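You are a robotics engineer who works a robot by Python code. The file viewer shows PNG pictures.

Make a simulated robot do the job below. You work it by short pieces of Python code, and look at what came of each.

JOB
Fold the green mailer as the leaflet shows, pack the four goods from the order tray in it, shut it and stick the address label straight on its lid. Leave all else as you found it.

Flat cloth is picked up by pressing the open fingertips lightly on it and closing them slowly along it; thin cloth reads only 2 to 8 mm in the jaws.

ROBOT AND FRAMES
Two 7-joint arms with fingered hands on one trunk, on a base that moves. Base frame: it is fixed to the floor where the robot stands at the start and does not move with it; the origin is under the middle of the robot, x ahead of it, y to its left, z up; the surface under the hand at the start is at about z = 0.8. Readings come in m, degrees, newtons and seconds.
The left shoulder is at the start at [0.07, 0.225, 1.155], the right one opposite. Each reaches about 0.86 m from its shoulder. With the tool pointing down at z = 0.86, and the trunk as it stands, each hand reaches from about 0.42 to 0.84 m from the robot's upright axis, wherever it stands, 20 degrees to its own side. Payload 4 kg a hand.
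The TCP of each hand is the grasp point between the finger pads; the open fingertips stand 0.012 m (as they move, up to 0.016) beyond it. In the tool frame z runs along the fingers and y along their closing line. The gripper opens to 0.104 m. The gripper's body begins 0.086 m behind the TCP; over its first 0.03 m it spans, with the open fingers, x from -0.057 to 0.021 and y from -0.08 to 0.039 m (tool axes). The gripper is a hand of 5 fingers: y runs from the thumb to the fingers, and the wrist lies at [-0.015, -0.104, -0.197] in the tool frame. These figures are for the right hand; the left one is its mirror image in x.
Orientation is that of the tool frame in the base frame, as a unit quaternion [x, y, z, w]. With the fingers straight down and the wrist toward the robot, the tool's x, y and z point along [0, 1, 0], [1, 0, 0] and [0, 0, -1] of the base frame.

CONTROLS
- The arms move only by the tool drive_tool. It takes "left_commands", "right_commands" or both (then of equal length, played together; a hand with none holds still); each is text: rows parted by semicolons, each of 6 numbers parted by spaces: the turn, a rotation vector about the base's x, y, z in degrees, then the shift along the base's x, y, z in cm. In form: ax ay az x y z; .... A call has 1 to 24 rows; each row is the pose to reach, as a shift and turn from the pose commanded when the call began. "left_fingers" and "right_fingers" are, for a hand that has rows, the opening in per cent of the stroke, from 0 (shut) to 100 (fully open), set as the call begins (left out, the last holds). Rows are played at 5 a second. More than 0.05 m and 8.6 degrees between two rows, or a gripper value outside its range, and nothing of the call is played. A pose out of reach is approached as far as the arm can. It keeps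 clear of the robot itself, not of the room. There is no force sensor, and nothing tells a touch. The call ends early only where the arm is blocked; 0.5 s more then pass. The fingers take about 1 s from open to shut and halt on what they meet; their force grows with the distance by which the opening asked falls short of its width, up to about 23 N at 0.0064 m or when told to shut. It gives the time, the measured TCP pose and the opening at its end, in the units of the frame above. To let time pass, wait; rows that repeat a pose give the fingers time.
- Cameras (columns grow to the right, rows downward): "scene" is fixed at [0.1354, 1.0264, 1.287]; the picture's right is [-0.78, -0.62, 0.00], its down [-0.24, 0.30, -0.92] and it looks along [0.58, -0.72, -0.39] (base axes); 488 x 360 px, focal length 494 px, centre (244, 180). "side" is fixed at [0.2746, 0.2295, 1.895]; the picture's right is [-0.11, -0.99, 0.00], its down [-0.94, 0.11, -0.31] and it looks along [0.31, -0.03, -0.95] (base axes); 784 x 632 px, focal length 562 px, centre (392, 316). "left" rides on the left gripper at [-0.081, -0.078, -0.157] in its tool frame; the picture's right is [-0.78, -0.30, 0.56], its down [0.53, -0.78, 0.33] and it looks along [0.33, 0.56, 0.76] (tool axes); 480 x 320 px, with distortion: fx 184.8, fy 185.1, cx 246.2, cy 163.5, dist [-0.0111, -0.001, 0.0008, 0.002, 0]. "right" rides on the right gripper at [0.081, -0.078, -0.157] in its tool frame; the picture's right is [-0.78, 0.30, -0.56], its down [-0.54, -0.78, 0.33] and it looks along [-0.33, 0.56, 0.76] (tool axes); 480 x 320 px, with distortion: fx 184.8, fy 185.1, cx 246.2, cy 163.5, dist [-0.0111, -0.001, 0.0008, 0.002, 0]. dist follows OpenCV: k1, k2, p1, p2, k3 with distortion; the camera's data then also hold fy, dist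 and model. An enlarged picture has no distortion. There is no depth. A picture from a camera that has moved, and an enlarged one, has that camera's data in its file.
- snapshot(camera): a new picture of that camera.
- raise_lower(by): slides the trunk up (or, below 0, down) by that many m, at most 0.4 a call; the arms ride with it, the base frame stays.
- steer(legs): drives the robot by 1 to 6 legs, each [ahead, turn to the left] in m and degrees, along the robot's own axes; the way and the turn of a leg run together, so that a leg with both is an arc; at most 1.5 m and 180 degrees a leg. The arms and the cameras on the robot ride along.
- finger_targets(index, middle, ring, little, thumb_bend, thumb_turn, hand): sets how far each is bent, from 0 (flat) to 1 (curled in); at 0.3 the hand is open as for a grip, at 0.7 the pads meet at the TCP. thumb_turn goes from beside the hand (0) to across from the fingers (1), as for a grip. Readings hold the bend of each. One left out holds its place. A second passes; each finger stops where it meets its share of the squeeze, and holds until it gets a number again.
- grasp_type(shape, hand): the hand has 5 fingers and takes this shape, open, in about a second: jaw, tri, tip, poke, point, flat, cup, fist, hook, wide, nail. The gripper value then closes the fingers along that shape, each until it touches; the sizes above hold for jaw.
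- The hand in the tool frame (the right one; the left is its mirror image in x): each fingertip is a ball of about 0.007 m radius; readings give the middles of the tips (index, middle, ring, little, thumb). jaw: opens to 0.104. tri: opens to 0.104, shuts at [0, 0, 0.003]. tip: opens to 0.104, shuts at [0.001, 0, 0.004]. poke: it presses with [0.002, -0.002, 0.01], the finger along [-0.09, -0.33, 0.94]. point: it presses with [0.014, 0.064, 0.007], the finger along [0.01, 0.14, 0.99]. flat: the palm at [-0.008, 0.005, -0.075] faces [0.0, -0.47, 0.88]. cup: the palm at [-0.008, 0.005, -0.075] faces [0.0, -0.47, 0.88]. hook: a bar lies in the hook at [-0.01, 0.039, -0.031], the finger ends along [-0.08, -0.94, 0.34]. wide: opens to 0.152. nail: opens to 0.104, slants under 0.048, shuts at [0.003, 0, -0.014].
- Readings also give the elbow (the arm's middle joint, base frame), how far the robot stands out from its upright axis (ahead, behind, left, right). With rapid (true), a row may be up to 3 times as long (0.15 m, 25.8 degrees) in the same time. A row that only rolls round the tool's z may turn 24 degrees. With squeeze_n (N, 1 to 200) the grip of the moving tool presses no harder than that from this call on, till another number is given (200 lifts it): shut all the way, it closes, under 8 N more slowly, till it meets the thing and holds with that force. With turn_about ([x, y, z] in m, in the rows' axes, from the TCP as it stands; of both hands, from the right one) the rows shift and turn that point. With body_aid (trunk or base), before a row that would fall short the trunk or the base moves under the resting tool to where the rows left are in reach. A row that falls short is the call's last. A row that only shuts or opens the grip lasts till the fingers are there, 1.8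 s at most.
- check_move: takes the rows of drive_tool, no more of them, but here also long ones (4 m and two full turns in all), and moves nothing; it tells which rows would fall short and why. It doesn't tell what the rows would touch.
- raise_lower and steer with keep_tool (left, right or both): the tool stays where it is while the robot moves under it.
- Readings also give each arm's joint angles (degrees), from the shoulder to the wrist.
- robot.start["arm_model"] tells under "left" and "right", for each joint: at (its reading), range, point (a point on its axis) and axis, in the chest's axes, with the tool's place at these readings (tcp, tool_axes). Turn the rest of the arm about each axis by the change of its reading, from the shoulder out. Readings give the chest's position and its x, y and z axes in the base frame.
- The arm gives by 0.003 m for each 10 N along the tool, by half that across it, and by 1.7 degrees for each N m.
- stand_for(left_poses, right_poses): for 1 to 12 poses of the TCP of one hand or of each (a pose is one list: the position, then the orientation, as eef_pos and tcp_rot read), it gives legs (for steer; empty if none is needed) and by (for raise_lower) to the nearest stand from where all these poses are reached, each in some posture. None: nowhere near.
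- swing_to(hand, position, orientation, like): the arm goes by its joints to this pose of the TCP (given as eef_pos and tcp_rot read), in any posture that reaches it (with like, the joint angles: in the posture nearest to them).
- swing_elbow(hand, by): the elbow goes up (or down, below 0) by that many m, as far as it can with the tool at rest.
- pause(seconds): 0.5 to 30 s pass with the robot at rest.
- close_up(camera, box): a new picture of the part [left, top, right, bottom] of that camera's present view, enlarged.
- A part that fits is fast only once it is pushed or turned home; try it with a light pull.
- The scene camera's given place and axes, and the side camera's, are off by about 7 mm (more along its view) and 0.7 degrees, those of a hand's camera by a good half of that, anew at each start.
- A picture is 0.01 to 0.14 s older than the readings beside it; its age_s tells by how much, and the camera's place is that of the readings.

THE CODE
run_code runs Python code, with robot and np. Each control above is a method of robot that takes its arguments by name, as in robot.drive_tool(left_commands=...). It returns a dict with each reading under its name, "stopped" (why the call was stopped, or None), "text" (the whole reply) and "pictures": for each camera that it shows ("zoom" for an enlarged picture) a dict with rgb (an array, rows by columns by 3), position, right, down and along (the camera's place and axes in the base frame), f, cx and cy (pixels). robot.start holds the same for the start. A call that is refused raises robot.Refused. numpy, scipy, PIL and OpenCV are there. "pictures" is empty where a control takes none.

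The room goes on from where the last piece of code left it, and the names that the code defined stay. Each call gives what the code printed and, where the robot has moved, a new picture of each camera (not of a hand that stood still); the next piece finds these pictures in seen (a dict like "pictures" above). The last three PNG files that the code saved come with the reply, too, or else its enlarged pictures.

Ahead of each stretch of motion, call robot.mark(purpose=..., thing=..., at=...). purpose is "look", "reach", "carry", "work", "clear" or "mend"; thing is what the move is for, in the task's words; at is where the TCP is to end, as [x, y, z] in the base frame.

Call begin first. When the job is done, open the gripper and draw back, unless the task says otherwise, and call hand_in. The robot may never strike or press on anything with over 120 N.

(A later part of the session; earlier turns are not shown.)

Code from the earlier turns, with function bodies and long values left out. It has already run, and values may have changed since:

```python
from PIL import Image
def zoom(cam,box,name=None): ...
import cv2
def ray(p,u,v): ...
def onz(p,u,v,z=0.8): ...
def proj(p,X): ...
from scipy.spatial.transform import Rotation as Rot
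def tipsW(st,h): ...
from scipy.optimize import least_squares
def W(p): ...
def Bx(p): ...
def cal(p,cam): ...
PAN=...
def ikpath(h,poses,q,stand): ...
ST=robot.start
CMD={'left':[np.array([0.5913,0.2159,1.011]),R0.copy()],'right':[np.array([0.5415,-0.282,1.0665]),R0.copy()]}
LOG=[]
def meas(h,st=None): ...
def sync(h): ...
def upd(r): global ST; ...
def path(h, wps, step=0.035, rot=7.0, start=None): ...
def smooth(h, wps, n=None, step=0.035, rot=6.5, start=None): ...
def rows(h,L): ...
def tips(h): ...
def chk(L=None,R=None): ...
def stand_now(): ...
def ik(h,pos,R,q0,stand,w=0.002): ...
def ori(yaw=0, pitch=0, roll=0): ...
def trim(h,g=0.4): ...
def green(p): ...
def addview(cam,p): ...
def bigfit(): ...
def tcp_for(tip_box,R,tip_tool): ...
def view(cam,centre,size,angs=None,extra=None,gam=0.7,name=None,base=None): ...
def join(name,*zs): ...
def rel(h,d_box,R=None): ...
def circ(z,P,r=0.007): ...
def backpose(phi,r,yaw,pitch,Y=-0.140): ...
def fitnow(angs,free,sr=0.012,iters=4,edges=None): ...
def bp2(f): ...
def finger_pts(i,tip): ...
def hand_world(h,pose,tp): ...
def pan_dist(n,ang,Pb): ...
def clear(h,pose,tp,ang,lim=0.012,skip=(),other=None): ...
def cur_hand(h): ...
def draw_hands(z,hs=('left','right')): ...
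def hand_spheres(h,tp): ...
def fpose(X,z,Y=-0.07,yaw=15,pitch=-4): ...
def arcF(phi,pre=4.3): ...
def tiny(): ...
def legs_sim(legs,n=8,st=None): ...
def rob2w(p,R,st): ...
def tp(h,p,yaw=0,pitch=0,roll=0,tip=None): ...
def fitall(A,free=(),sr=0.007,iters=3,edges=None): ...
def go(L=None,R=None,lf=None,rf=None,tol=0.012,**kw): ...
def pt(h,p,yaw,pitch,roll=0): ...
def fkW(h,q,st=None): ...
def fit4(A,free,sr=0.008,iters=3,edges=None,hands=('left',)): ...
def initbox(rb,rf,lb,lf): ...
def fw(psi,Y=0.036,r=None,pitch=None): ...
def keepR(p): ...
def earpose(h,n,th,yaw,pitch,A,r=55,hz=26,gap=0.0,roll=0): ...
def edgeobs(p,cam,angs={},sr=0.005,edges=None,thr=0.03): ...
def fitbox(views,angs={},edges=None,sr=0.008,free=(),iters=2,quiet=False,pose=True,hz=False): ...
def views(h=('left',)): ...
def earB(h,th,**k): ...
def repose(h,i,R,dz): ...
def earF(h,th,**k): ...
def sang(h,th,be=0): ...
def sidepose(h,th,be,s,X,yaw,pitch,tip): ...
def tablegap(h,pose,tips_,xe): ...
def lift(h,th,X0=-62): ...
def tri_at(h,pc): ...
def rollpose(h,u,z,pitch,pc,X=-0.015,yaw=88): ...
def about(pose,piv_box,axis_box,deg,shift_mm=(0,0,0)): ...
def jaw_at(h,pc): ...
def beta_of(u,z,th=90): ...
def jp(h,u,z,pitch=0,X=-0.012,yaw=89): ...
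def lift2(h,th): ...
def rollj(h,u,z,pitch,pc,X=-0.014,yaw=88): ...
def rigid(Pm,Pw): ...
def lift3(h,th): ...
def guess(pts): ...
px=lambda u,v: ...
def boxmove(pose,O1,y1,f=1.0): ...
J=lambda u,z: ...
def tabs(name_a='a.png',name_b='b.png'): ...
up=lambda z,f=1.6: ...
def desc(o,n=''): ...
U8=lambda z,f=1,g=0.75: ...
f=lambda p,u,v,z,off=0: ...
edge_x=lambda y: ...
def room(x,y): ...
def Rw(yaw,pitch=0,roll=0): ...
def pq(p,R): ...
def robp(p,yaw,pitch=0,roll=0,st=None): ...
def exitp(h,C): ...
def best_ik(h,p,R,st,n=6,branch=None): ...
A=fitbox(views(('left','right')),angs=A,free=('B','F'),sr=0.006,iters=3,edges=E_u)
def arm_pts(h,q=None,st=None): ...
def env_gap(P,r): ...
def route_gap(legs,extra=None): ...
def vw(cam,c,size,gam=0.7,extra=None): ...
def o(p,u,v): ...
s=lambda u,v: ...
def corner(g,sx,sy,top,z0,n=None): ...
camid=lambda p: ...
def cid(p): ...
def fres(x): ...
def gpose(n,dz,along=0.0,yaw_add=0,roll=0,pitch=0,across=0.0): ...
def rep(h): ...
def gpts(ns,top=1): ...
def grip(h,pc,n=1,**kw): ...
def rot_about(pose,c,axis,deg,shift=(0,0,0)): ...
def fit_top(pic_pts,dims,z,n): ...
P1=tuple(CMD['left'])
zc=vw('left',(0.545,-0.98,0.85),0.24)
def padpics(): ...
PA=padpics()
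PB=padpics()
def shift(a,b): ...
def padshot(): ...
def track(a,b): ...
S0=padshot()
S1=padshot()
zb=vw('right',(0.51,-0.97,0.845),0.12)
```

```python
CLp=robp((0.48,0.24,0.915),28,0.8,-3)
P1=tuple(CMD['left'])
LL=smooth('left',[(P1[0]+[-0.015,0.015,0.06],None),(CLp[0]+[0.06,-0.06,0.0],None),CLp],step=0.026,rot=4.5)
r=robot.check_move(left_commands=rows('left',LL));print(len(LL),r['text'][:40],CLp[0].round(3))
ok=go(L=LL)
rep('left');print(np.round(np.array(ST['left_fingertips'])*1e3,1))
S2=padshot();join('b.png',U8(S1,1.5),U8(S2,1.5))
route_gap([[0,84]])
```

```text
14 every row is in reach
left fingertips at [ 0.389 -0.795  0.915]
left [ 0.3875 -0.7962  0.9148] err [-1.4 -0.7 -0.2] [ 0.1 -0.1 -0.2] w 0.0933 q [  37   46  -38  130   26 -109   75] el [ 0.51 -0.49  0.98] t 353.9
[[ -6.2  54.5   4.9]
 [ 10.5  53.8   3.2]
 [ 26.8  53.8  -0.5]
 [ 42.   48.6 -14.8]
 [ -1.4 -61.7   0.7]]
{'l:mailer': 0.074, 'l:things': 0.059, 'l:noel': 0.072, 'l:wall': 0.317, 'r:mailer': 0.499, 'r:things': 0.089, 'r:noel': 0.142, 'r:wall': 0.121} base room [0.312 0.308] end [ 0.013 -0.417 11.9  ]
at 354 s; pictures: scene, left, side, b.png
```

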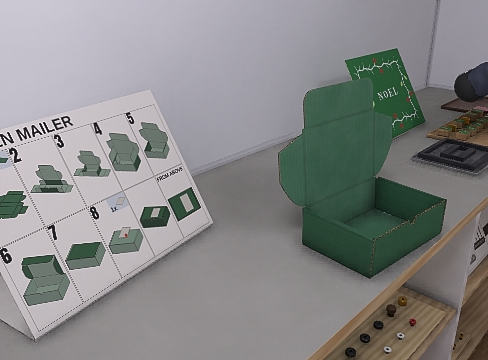

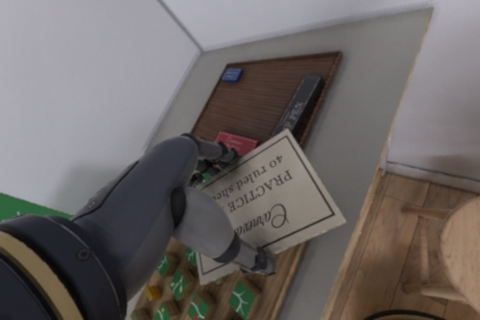

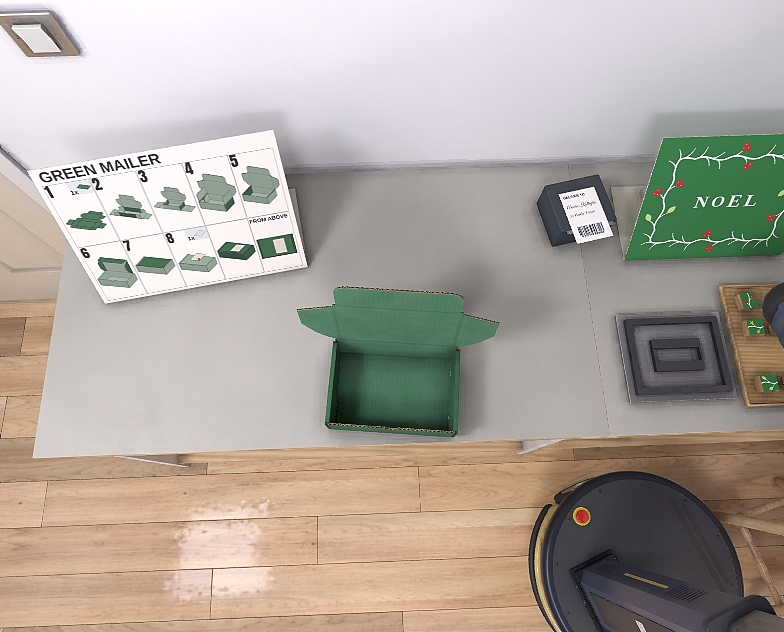

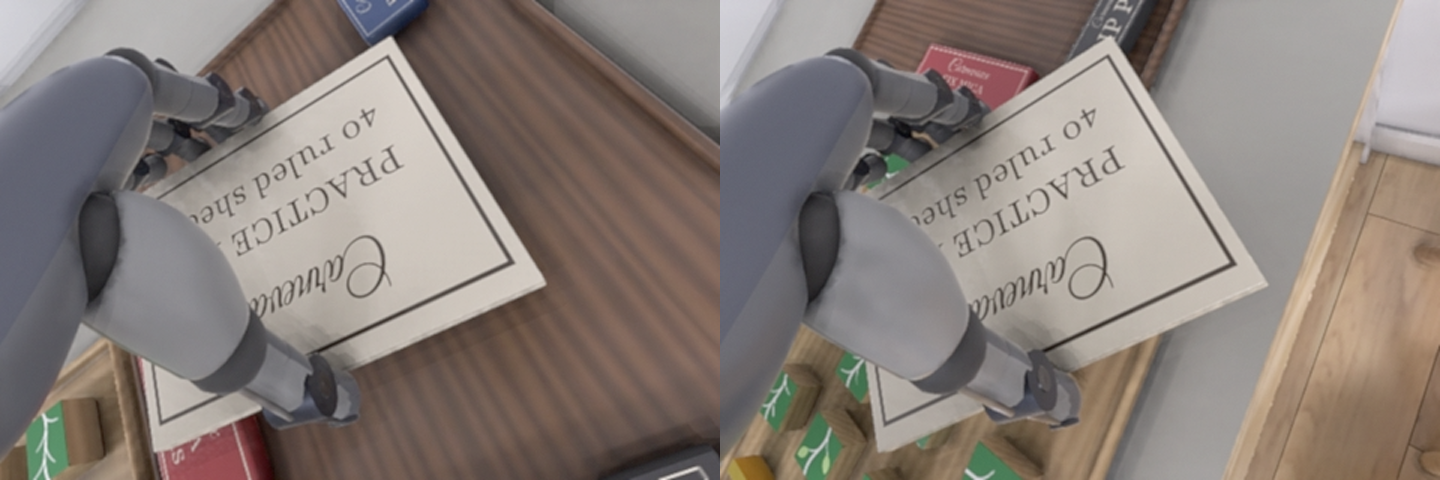

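```python
import inspect
from PIL import Image
ps={c:robot.snapshot(camera=c)['pictures'][c] for c in ('side','scene','left','right')}
Image.fromarray(np.asarray(ps['side']['rgb']).astype(np.uint8)).save('a.png')
Image.fromarray(np.asarray(ps['scene']['rgb']).astype(np.uint8)).resize((976,720)).save('b.png')
Image.fromarray(np.asarray(ps['left']['rgb']).astype(np.uint8)).resize((960,640)).save('c.png')
rep('left');rep('right');print(ST['left_fingertips'])
```

```text
left [ 0.3875 -0.7962  0.9148] err [-1.4 -0.7 -0.2] [ 0.1 -0.1 -0.2] w 0.0933 q [  37   46  -38  130   26 -109   75] el [ 0.51 -0.49  0.98] t 353.9
right [-0.0379 -0.9193  0.9597] err [0.  0.6 0. ] [ 0.1 -0.2  0.1] w 0.0466 q [  95   77 -110  112  -25   33   98] el [-0.46 -0.73  1.16] t 353.9
[[-0.0062, 0.0545, 0.0049], [0.0105, 0.0538, 0.0032], [0.0268, 0.0538, -0.0005], [0.042, 0.0486, -0.0148], [-0.0014, -0.0617, 0.0007]]
at 354 s; pictures: a.png, b.png, c.png
```

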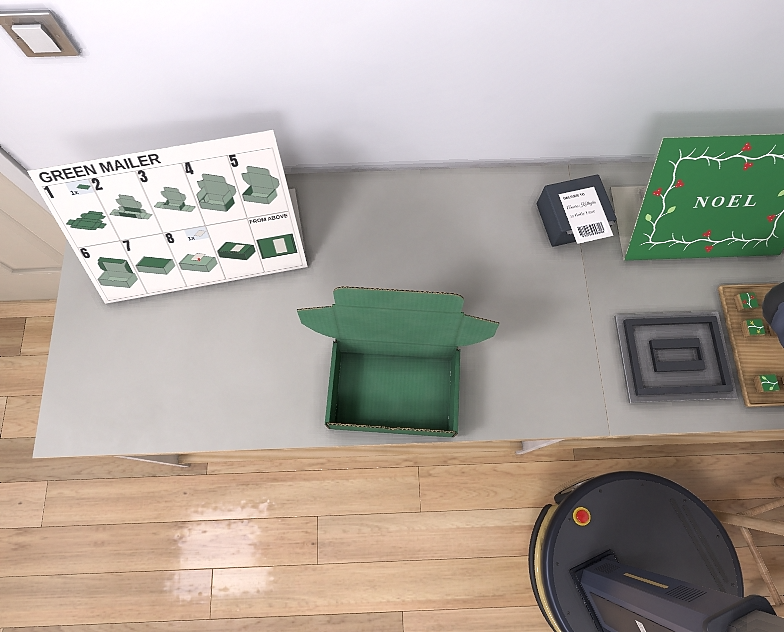

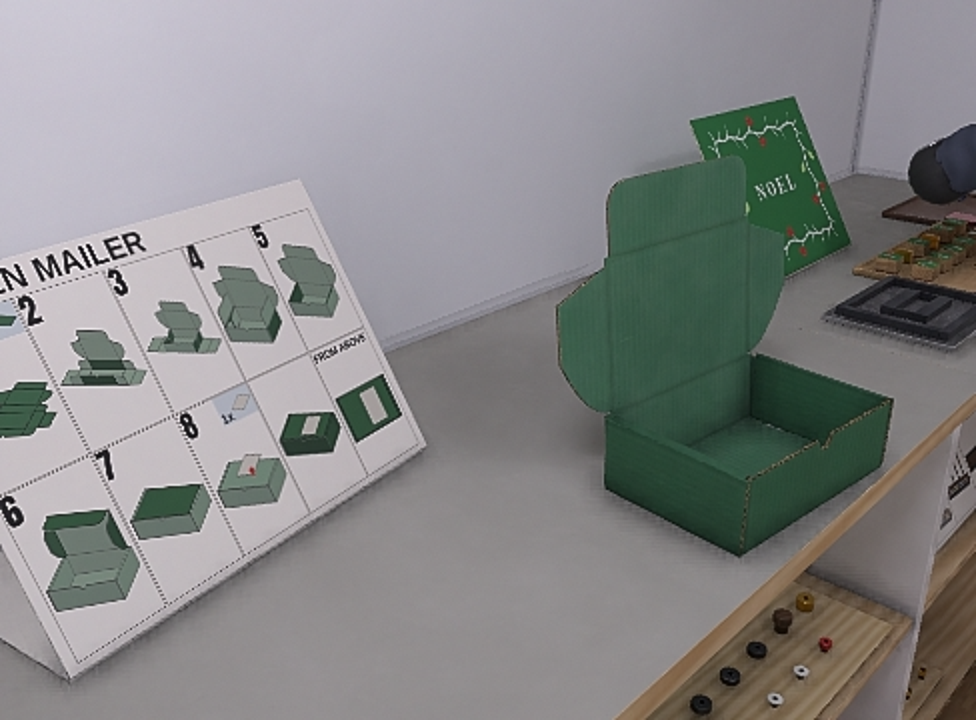

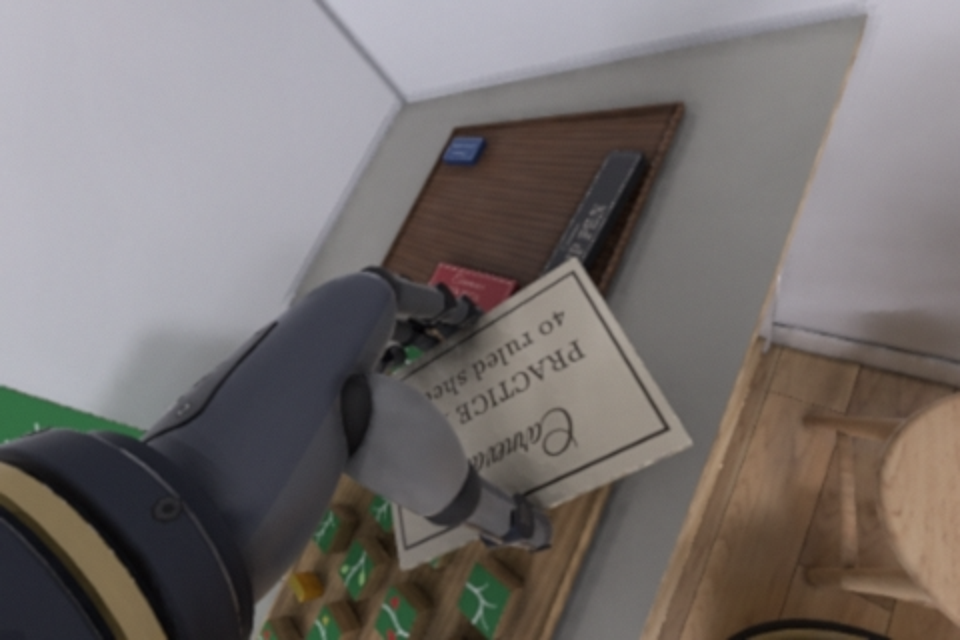

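```python
route_gap([[0,84]])
pa=padshot()
robot.mark(purpose="carry",thing="practice pad",at=[0.469,0.21,0.812])
r=upd(robot.steer(legs=[[0,84]]))
sync('left');sync('right')
print(ST['robot x, y, heading'],room(*ST['robot x, y, heading'][:2]));rep('left');rep('right')
pb=padshot()
try: track(pa,pb)
except Exception as e: print(e)
Image.fromarray(np.hstack([U8(pa),U8(pb)])).save('a.png')
```

```text
{'l:mailer': 0.074, 'l:things': 0.059, 'l:noel': 0.072, 'l:wall': 0.317, 'r:mailer': 0.499, 'r:things': 0.089, 'r:noel': 0.142, 'r:wall': 0.121} base room [0.312 0.308] end [ 0.013 -0.417 11.9  ]
[0.0131, -0.4099, 12.4] (0.312, 0.314)
left [ 0.4276 -0.0706  0.9151] err [0. 0. 0.] [0. 0. 0.] w 0.093 q [  36   46  -37  130   27 -109   74] el [0.14 0.08 0.97] t 358.2
right [ 0.5131 -0.508   0.9593] err [0. 0. 0.] [0. 0. 0.] w 0.0466 q [  95   77 -110  112  -25   33   98] el [ 0.29 -0.91  1.16] t 358.2
code164:15: RuntimeWarning: Mean of empty slice.
  print(keep.sum(),'shift mm (tool x,y,z down)',(s.x[:3]*1e3).round(2),'rot deg',np.degrees(s.x[3:]).round(2),'res',np.abs(s.fun).mean().round(2))
numpy/_core/_methods.py:144: RuntimeWarning: invalid value encountered in scalar divide
  ret = ret.dtype.type(ret / rcount)
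0 shift mm (tool x,y,z down) [0. 0. 0.] rot deg [0. 0. 0.] res nan
at 358 s; pictures: scene, right, left, side, a.png
```

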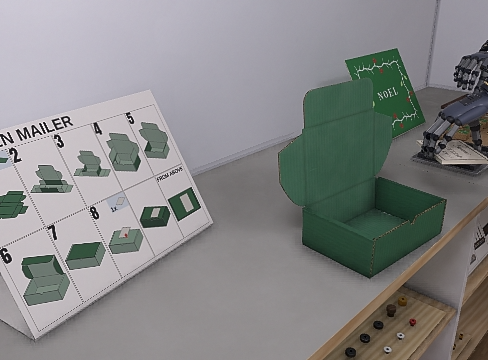

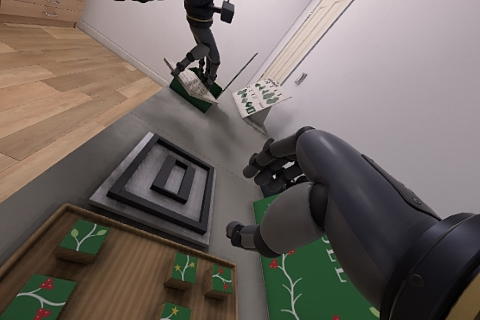

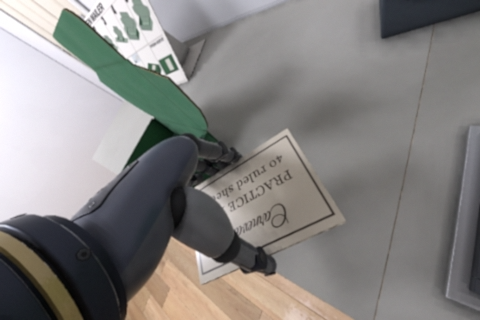

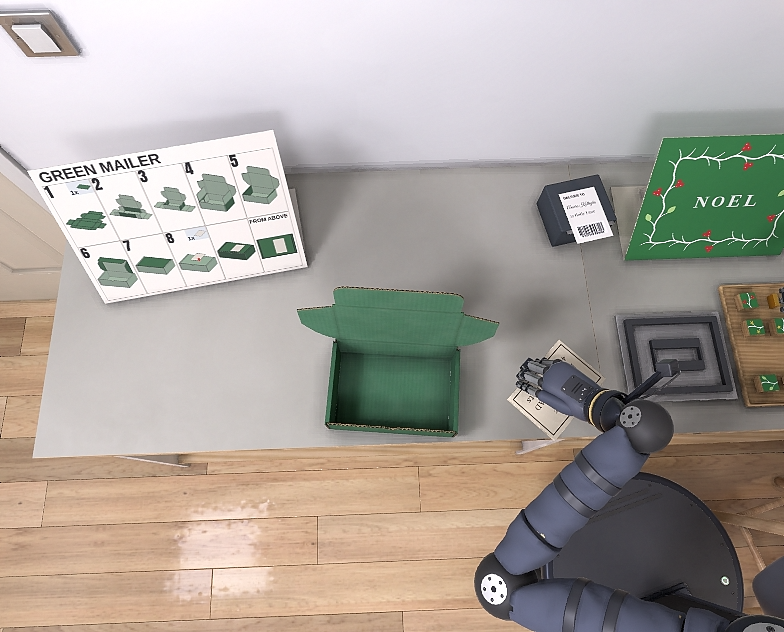

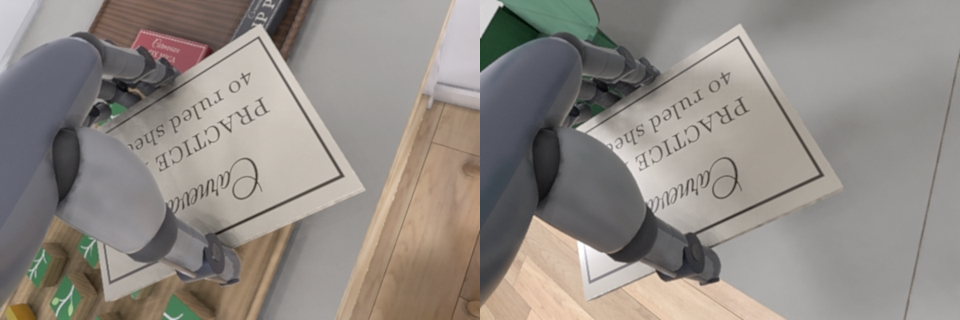

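```python
tp_=np.array(ST['left_fingertips'])
P,r_,t_=hand_spheres('left',tp_)
for zlim in (0.0,-0.02,-0.04,-0.06,-0.08):
    m=(P[:,2]>zlim-0.02)&(P[:,2]<=zlim+0.012)
    if m.any(): print(zlim,'y',(P[m,1]-r_[m]).min().round(3),(P[m,1]+r_[m]).max().round(3),'x',(P[m,0]-r_[m]).min().round(3),(P[m,0]+r_[m]).max().round(3))
z=view('left',(0.08,-0.11,0.12),0.3,angs=A);z2=vw('side',(0.8,-0.22,0.86),0.25);z3=vw('right',(0.469,0.21,0.85),0.5)
Image.fromarray(up(z,2)).save('a.png');Image.fromarray(z2['im']).save('b.png')
zz=zoom('side',[490,325,690,486]);Image.fromarray(U8(zz)).save('c.png')
```

```text
0.0 y -0.072 0.066 x -0.015 0.049
-0.02 y -0.072 0.066 x -0.017 0.051
-0.04 y -0.068 0.063 x -0.018 0.053
-0.06 y -0.063 0.052 x -0.023 0.055
-0.08 y -0.055 0.04 x -0.023 0.059
at 358 s; pictures: a.png, b.png, c.png
```

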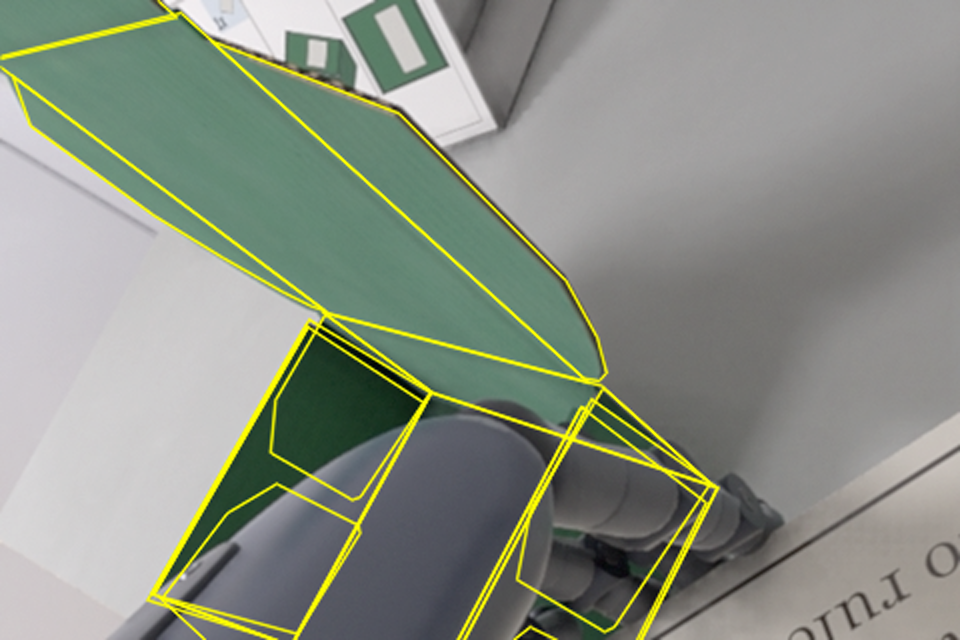

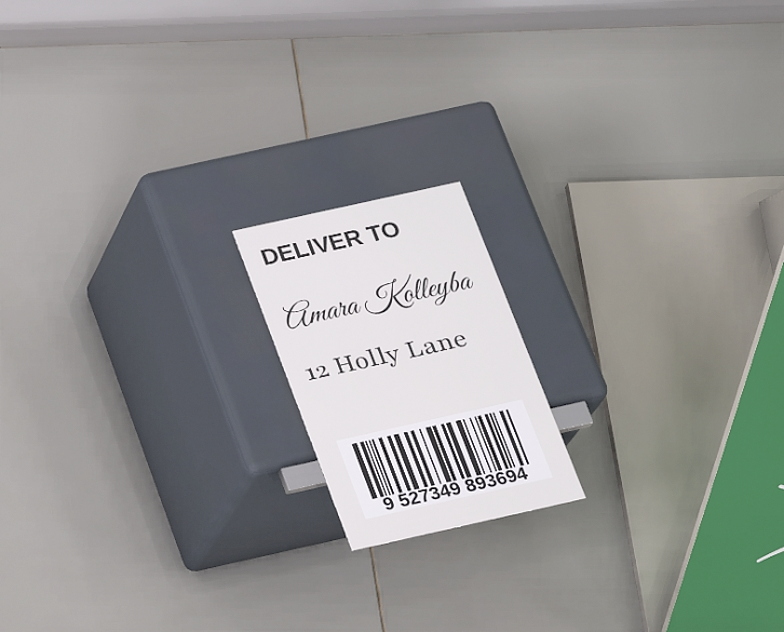

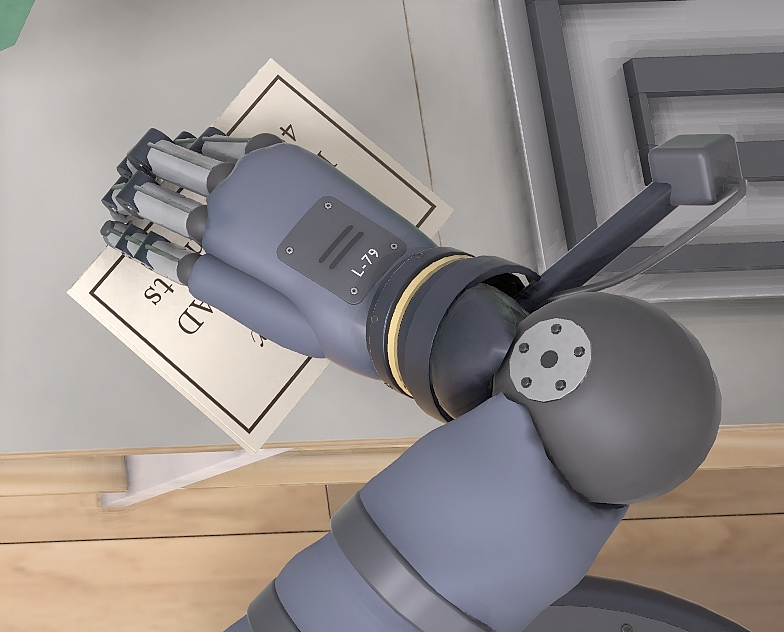

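```python
LBL_SIDE=z2
pc=cal(zz,'side')
P=np.array([onz(pc,u,v,zq) for (u,v),zq in zip([(274,59),(67,292),(252,454),(453,207)],[0.915]*4)])
print(P.round(4),[np.linalg.norm(P[i]-P[(i+1)%4]).round(4) for i in range(4)])
p,R=meas('left');print('tool',((P-p)@R*1e3).round(1),((P.mean(0)-p)@R*1e3).round(1))
d=(P[0]+P[1]-P[2]-P[3]);print('pad yaw',np.degrees(np.arctan2(d[1],d[0])),'hand yaw',np.degrees(np.arctan2(R[1,1],R[0,1])))
d=(P[1]+P[2]-P[0]-P[3]);print('pad yaw',np.degrees(np.arctan2(d[1],d[0]))-90)
print(tipsW(ST,'left').round(4))
# pad corners in left cam
zl=zoom('left',[180,115,372,295]);Image.fromarray(U8(zl,2)).save('a.png');tiny()
```

```text
[[ 0.5128 -0.0966  0.915 ]
 [ 0.4166  0.0169  0.915 ]
 [ 0.3377 -0.0513  0.915 ]
 [ 0.4356 -0.1632  0.915 ]] [np.float64(0.1488), np.float64(0.1043), np.float64(0.1487), np.float64(0.1019)]
tool [[-75.   47.9   4.2]
 [ 73.6  48.5  -3. ]
 [ 72.9 -55.8  -4. ]
 [-75.6 -54.    3.3]] [-1.  -3.4  0.1]
pad yaw 40.81129183729163 hand yaw 40.4705487263618
pad yaw 40.717155066717964
[[ 0.4733 -0.0401  0.911 ]
 [ 0.4618 -0.0278  0.9119]
 [ 0.4511 -0.0153  0.9148]
 [ 0.4368 -0.0067  0.9283]
 [ 0.3816 -0.1117  0.9139]]
at 358 s; pictures: a.png
```

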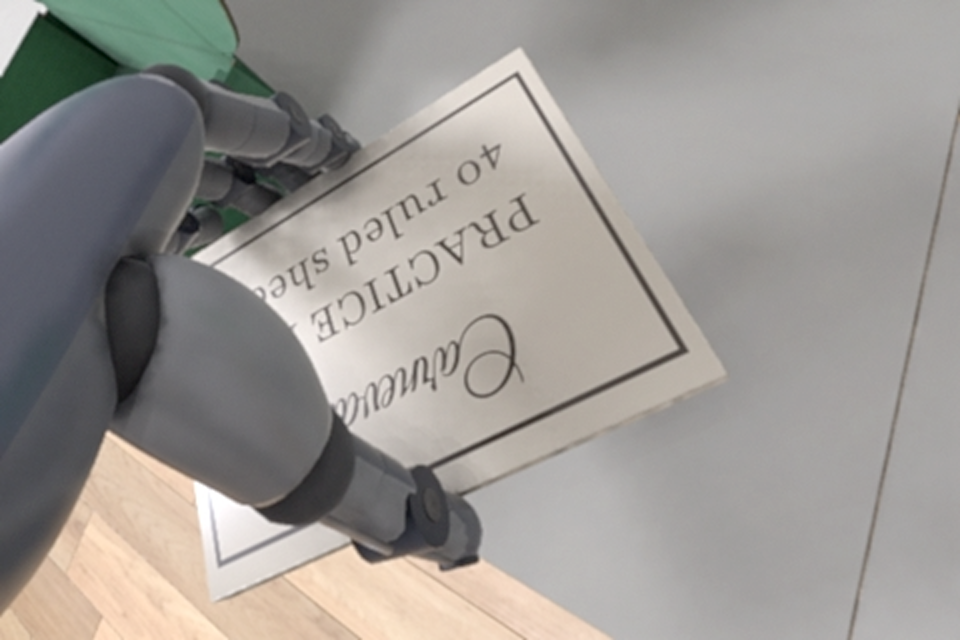

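```python
seenw=set()
for l in LOG[-45:]:
    if 'left_fingertips' in l:
        t=np.array(l['left_fingertips']);k=(round(l['left_width'],3))
        if k in seenw: continue
        seenw.add(k);print(l['clock'],l['left_width'],(t[:,1]*1e3).round(1),(t[:,2]*1e3).round(1))
Rb=ori(-0.3,0.8,-3)
top=W((0.0045,0.0,0.1145));low=W((0.0045,0,0.0155))
PL=smooth('left',[(W((-0.012,-0.17,0.122)),ori(18,0.8,-3)),(W((0.0,-0.05,0.122)),ori(2,0.8,-3)),(top,Rb)],step=0.03,rot=5.0)
padpts=np.array([[x,y-0.0034,0.008] for x in np.linspace(-0.075,0.073,5) for y in (-0.0525,0,0.0525)])
for p,R in PL+path('left',[(low,Rb,0.02)],start=PL[-1]):
    Q=Bx(p+padpts@R.T);d={n:pan_dist(n,A,Q).min() for n in PAN};n=min(d,key=d.get)
    print((Bx(p)*1e3).round(),n,round(d[n]*1e3),'|',clear('left',(p,R),ST['left_fingertips'],A,lim=0.02))
print(ikpath('left',PL[::3]+[(top,Rb),(low,Rb)],ST['left_joint angles'],stand_now()))
chk(L=PL+path('left',[(low,Rb,0.02)],start=PL[-1]))
```

```text
234.6 0.0257 [ 27.   30.   -5.7  -8.3 -13.2] [  5.9   6.8 -59.1 -65.8   3.8]
235.9 0.0305 [ 28.3  32.2  -5.7  -8.3 -17.7] [  5.3   7.2 -59.1 -65.8   4.9]
237.9 0.0402 [ 27.1  28.   -6.8  -7.6 -28.8] [  4.2   3.8 -56.  -61.1   2.4]
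238.8 0.1026 [ 56.6  57.8  52.3  47.9 -58.6] [  2.8   3.8   2.5 -13.7   2.4]
241.3 0.053 [ 32.9  33.3  34.   36.2 -34.6] [  4.    4.2   0.5 -12.1   3.3]
242.2 0.0363 [ 23.6  26.4  23.9  24.4 -21.1] [  3.3   2.7  -0.2 -11.4   1.7]
243.3 0.0197 [12.8 13.9 19.7 15.2 -7.1] [  2.1   2.6   0.5 -12.    0. ]
247.5 0.0958 [ 58.7  58.5  58.9  53.7 -60.6] [  2.9   3.6   0.  -17.9   1.2]
265.8 0.08 [ 48.2  48.2  48.6  49.1 -43.2] [  3.5   3.2  -0.7 -15.6   4.2]
267.9 0.0611 [ 36.8  37.2  37.2  38.7 -38.6] [  4.2   4.    0.1 -11.8   3.2]
270.9 0.0591 [ 36.8  36.   37.2  38.7 -36.9] [  4.2   4.3   0.1 -11.8   3.5]
297.9 0.0523 [ 33.5  33.2  34.3  36.2 -34.1] [  3.6   4.   -0.4 -12.7   3. ]
300.2 0.0345 [ 23.1  23.9  23.1  25.  -20.5] [  3.3   2.5  -0.8 -11.5   1.5]
301.3 0.0171 [11.9 13.7 19.6 13.1 -8.2] [  3.4   3.1  -1.3 -12.   -0.2]
302.5 0.0131 [11.5 12.3 14.4 12.7 -7.3] [  2.8   2.5  -0.6 -11.7  -0.1]
306.3 0.0193 [25.5 22.7 26.2 25.9 -8.1] [  2.7   3.2  -0.6 -12.1   1.1]
310.6 0.0468 [ 30.1  30.8  29.9  33.3 -30.6] [  4.4   3.9   0.  -11.7   3.1]
318.4 0.1496 [ 79.8  79.7  79.1  72.6 -83. ] [-13.  -11.3 -12.8 -32.1 -13.9]
321.8 0.1184 [ 65.3  67.1  67.8  61.7 -67.2] [ -2.2   0.6  -4.6 -22.4  -1.9]
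323.7 0.1052 [ 58.9  61.8  60.3  47.  -58.8] [  3.1   3.6   0.  -13.5   1.4]
325.0 0.0892 [ 62.   42.8  56.3  43.  -62.2] [  2.1   4.4  -0.8 -13.7   1.2]
328.9 0.1194 [ 66.2  67.1  67.8  64.1 -67.4] [ -2.1  -1.1  -4.6 -24.9  -3.5]
330.2 0.1002 [ 53.4  52.   49.1  49.9 -64.6] [  4.4   3.9   0.1 -16.   -1.3]
331.2 0.0819 [ 36.7  41.5  43.8  42.9 -48.7] [  5.7   3.2   0.  -11.7   4.5]
332.6 0.0239 [ 20.6  27.9  33.4  35.7 -13.7] [  3.5   3.4   0.2 -12.3   2.9]
334.9 0.1162 [ 64.2  66.7  67.5  62.8 -66.4] [  0.1   0.   -3.7 -23.3  -3.5]
336.0 0.1013 [ 54.8  53.8  52.9  59.  -63.7] [  3.8   1.9   0.  -20.6  -0.3]
337.3 0.094 [ 54.4  54.6  51.1  58.3 -61.2] [  4.2   4.4  -0.4 -20.3   1.1]
340.8 0.0229 [ 16.9  12.   15.5  27.9 -23.2] [  3.6   3.5   0.3 -12.2   3.6]
344.5 0.1136 [ 64.1  65.8  67.3  62.2 -67. ] [ -0.4  -0.5  -4.5 -22.9  -1.8]
346.7 0.1036 [ 56.   53.8  54.1  48.6 -61.5] [  3.6   3.2   0.7 -14.8   0.5]
353.9 0.0933 [ 54.5  53.8  53.8  48.6 -61.7] [  4.9   3.2  -0.5 -14.8   0.7]
[   6. -272.  115.] oR 72 | 
[   4. -259.  116.] oR 59 | 
[   2. -243.  117.] oR 46 | 
[   0. -225.  118.] sR 33 | 
[  -1. -203.  119.] sR 27 | 
[  -3. -179.  119.] sR 28 | 
[  -3. -151.  120.] sR 30 | 
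[  -3. -121.  120.] wR 32 | 
[ -2. -91. 120.] wR 28 | 
[ -1. -64. 119.] wR 31 | 
[  1. -41. 118.] sR 33 | 
[  3. -20. 117.] lid 35 | 
[  5.  -0. 115.] lid 33 | lid/f1:19 lid/t1:19
[ 5. -0. 95.] F 25 | lid/f1:17 lid/t1:17 F/t4:18 lid/t0:20
[ 5. -0. 75.] F 23 | F/t4:10 F/f4:14 lid/f1:15 lid/t1:15 B/t1:17 B/f1:18 B/t0:18
[ 5. -0. 55.] F 24 | F/f4:6 F/t4:6 B/f1:14 B/t1:14 lid/f1:15 lid/t1:15 B/t0:16
[ 5. -0. 35.] floor 20 | F/f4:8 F/t4:8 B/f1:12 B/t1:12 B/t0:15 B/t2:15 lid/f1:17
[ 5. -0. 15.] floor 0 | floor/t0:2 floor/t1:3 floor/t4:4 floor/t2:6 F/f4:9 F/t4:9 B/f1:10
[(array([ 60.,  61., -66., 130.,  40., -93.,  87.]), np.float64(0.0001), array([0.13, 0.13, 1.08]), 14), (array([ 63.,  73., -69., 126.,  47., -73.,  70.]), np.float64(0.0), array([0.07, 0.15, 1.11]), 18), (array([ 56.,  80., -61., 113.,  65., -55.,  35.]), np.float64(0.0), array([0.03, 0.15, 1.12]), 31), (array([ 50.,  76., -49.,  90.,  89., -55.,  -8.]), np.float64(0.0), array([0.04, 0.15, 1.11]), 54), (array([ 52.,  67., -42.,  69.,  94., -64., -31.]), np.float64(0.0), array([0.08, 0.14, 1.08]), 51), (array([ 51.,  67., -40.,  69.,  93., -65., -31.]), np.float64(0.0), array([0.09, 0.14, 1.08]), 50), (array([ 38.,  59., -31.,  62.,  89., -59., -39.]), np.float64(0.0), array([0.09, 0.12, 1.03]), 56)]
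every row is in reach
left fingertips at the last pose, as now bent (base frame): [[0.527, 0.192, 0.812], [0.529, 0.209, 0.812], [0.532, 0.225, 0.815], [0.53, 0.241, 0.829], [0.413, 0.218, 0.813]]
at 358 s; pictures: scene, side
```

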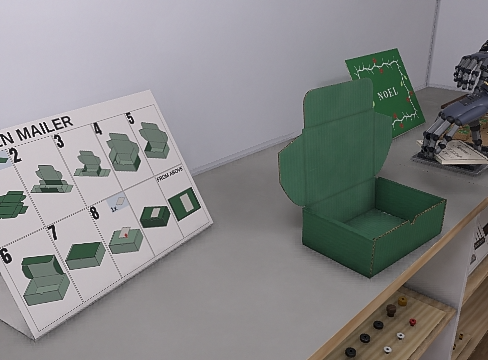

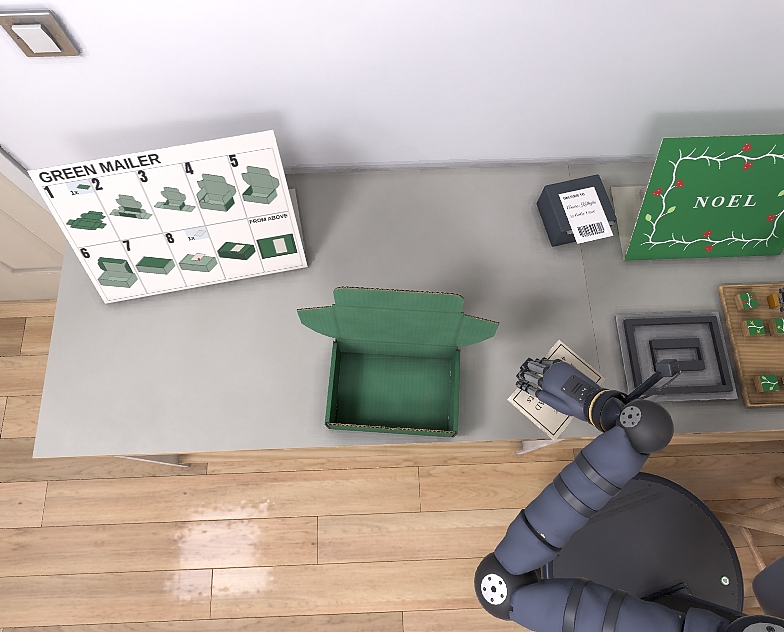

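```python
top=W((0.005,0.0,0.108));low=W((0.0045,0,0.0152))
PL=smooth('left',[(W((-0.012,-0.17,0.122)),ori(18,0.8,-3)),(W((0.0,-0.03,0.128)),ori(0,0.8,-3)),(top,Rb)],step=0.03,rot=5.0)
PL+=path('left',[(W((0.0055,0,0.095)),Rb,0.02),(W((0.0055,0,0.04)),Rb,0.02),(W((0.005,0,0.022)),Rb,0.01),(low,Rb,0.007)],start=PL[-1])
print(len(PL))
robot.mark(purpose="carry",thing="practice pad",at=list(low))
ok=go(L=PL);rep('left');print(tips('left'))
z=view('left',(0.0,0.0,0.02),0.36);z2=view('side',(0,0,0.04),0.36)
Image.fromarray(up(z,2)).save('a.png');Image.fromarray(z2['im']).save('b.png')
```

```text
20
left [0.4744 0.2088 0.8154] err [ 0.9 -0.7 -0.3] [-0.1 -0.2  0.1] w 0.103 q [ 35  56 -22  62  83 -62 -39] el [0.1  0.11 1.01] t 362.6
[[ 60.   -7.1  11.3]
 [ 59.5  11.5  11.3]
 [ 59.2  27.4  14.8]
 [ 53.9  42.1  28.3]
 [-55.6  -2.4  13.5]]
at 363 s; pictures: scene, left, side, a.png, b.png
```

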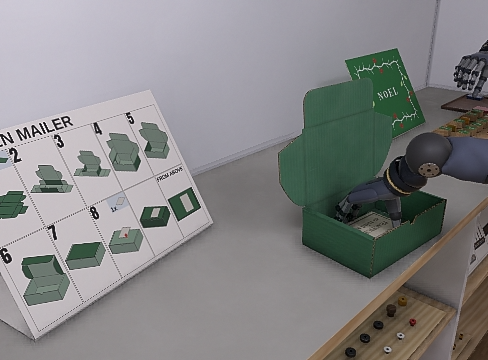

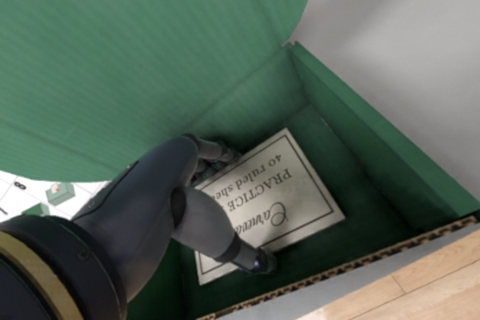

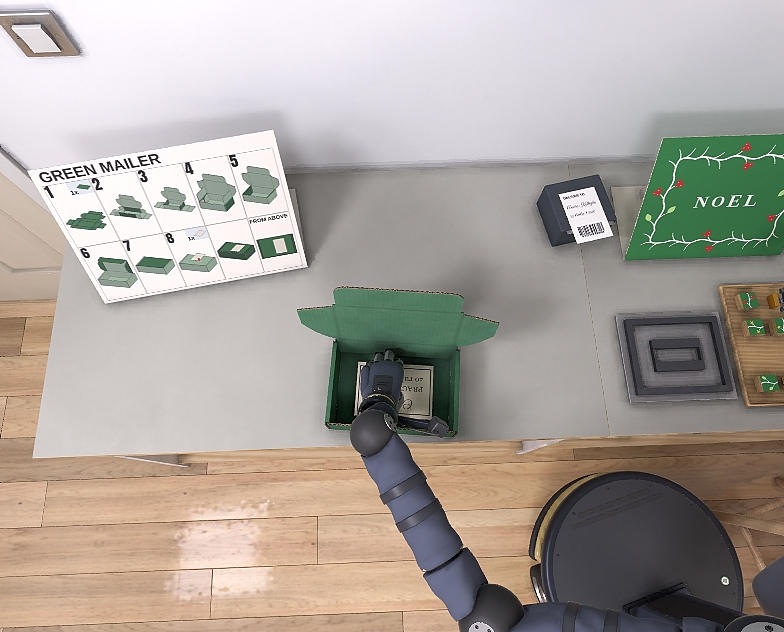

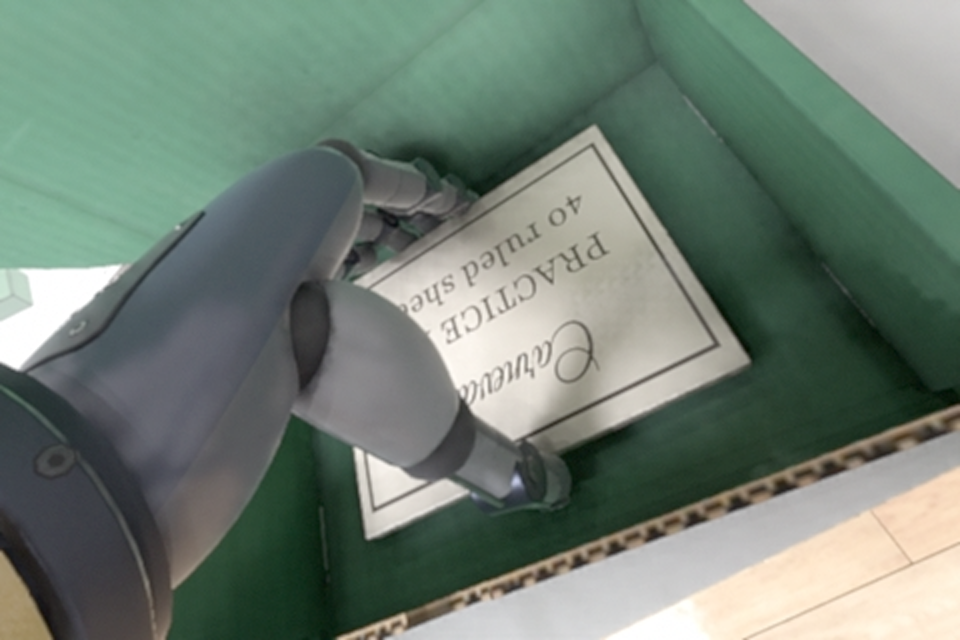

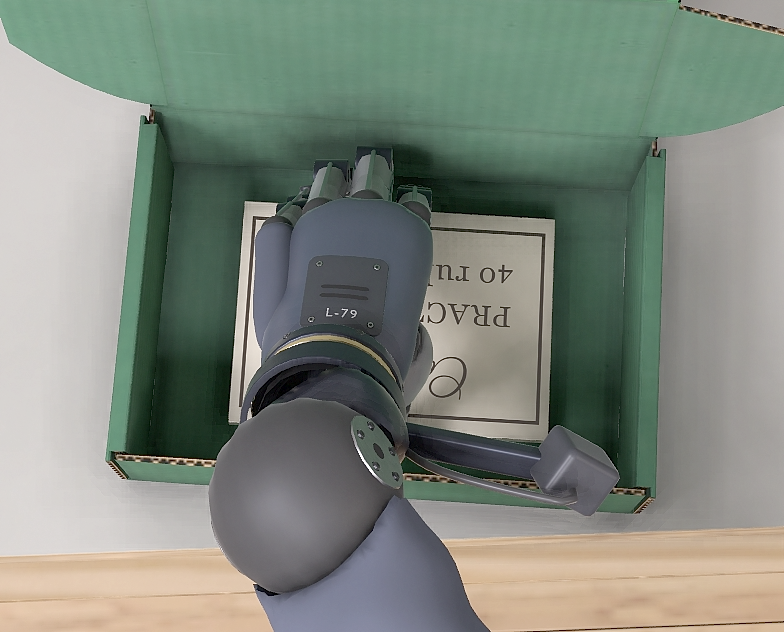

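```python
car=robp((0.48,0.24,0.94),40,0,0)
robot.mark(purpose="clear",thing="practice pad",at=list(car[0]))
grip('left',72.5);print(tips('left'),ST['left_width'])
PL=path('left',[(W((0.0035,0,0.03)),Rb,0.015),(W((0.004,0,0.10)),Rb,0.035)])
print([clear('left',x,ST['left_fingertips'],A,lim=0.008) for x in PL])
PL2=smooth('left',[(W((0.0,0.0,0.15)),ori(0,0,0)),(W((-0.015,-0.12,0.145)),ori(20,0,0)),car],step=0.045,rot=7.5,start=PL[-1])
print([clear('left',x,ST['left_fingertips'],A,lim=0.02) for x in PL2]);chk(L=PL+PL2)
print(ikpath('left',PL2[::3]+[car],ST['left_joint angles'],stand_now()))
z=view('left',(0.0,0.0,0.02),0.36);Image.fromarray(up(z,2)).save('a.png');tiny()
```

```text
[[ 64.1  -7.3  14.1]
 [ 63.5  10.9  12.3]
 [ 63.1  27.   13.6]
 [ 57.   41.7  30.4]
 [-56.9  -3.   13.7]] 0.1089
['F/f4:6 F/t4:6', 'F/f4:5 F/t4:5', '', '']
['', '', '', '', '', '', '', '', '', '', '']
every row is in reach
left fingertips at the last pose, as now bent (base frame): [[0.472, -0.034, 0.936], [0.457, -0.023, 0.935], [0.444, -0.014, 0.938], [0.43, -0.01, 0.955], [0.395, -0.127, 0.939]]
[(array([ 45.,  68., -33.,  76.,  87., -65., -24.]), np.float64(0.0), array([0.07, 0.14, 1.07]), 50), (array([ 47.,  77., -43., 104.,  70., -61.,  22.]), np.float64(0.0), array([0.04, 0.15, 1.11]), 40), (array([ 68.,  72., -69., 123.,  50., -80.,  70.]), np.float64(0.0), array([0.08, 0.15, 1.12]), 21), (array([ 93.,  57., -98., 127.,  53., -95., 105.]), np.float64(0.0), array([0.17, 0.12, 1.17]), 17), (array([ 100.,   52., -106.,  127.,   57.,  -96.,  115.]), np.float64(0.0), array([0.19, 0.11, 1.19]), 17)]
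at 364 s; pictures: scene, left, side, a.png
```

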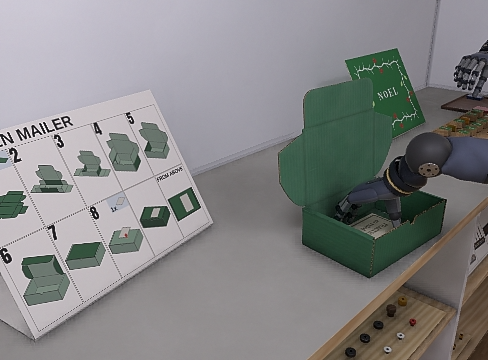

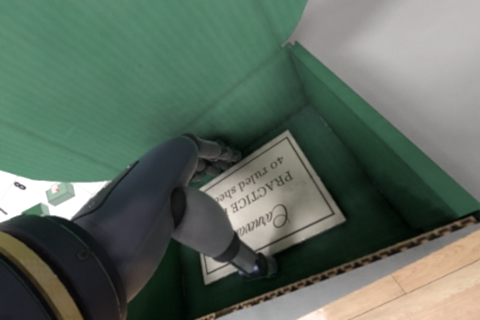

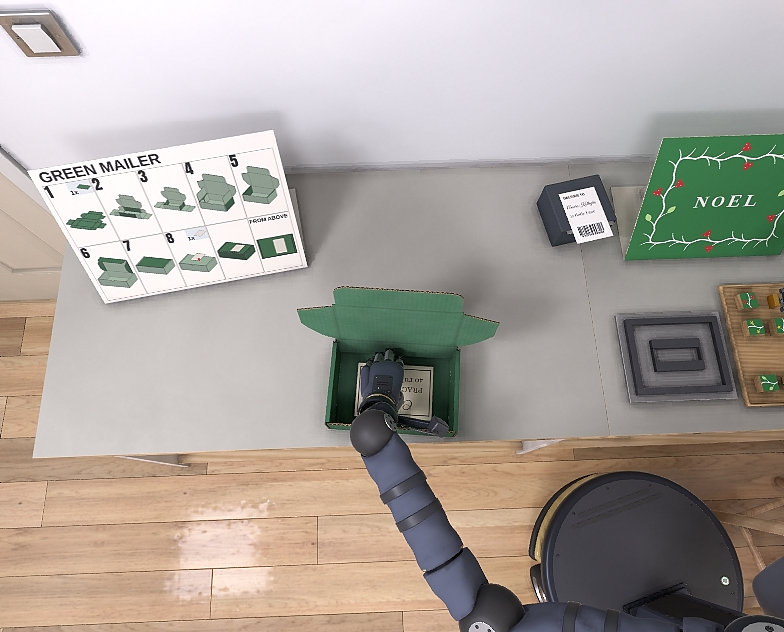

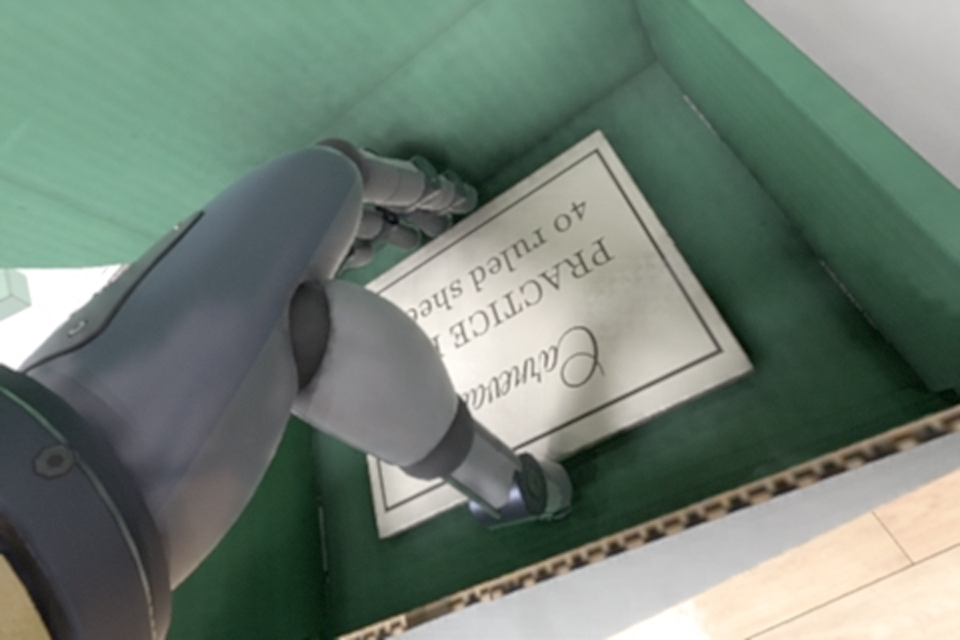

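```python
ok=go(L=PL+PL2);rep('left')
z2=view('side',(0,0,0.04),0.36);Image.fromarray(z2['im']).save('b.png')
x0,y0,h0=ST['robot x, y, heading'];cz_=ST['chest position'][2];print(x0,y0,h0,ST['chest position'])
for hd in (-50,-56,-62,-68,-74,-80):
    st=(x0,y0,hd,cz_);q,e,el,mg=best_ik('left',*gpose('pen',0.014),st,n=4,branch=-1);print(hd,q.round(),round(e,4),el.round(2),round(mg))
```

```text
left [ 0.4289 -0.0776  0.9407] err [-1.8 -2.3  0.7] [ 0.1 -0.3  0.1] w 0.1103 q [  63   49  -63  127   41 -115   99] el [0.18 0.1  1.06] t 367.1
0.0131 -0.4099 12.3 [0.0113, -0.4118, 1.159]
-50 [ 73. -13. -84.  34.  35. -83.  94.] 0.0 [ 0.35 -0.61  1.07] 10
-56 [ 74.  -1. -88.  49.  40. -87. 101.] 0.0 [ 0.39 -0.62  1.07] 22
-62 [ 72.  10. -84.  59.  37. -92. 104.] 0.0 [ 0.42 -0.63  1.06] 23
-68 [ 72.  20. -85.  68.  39. -94. 108.] 0.0 [ 0.45 -0.64  1.06] 21
-74 [ 75.  30. -91.  76.  45. -94. 114.] 0.0 [ 0.47 -0.65  1.08] 21
-80 [ 75.  40. -92.  83.  47. -95. 118.] 0.0 [ 0.48 -0.66  1.09] 20
at 367 s; pictures: scene, left, side, b.png
```

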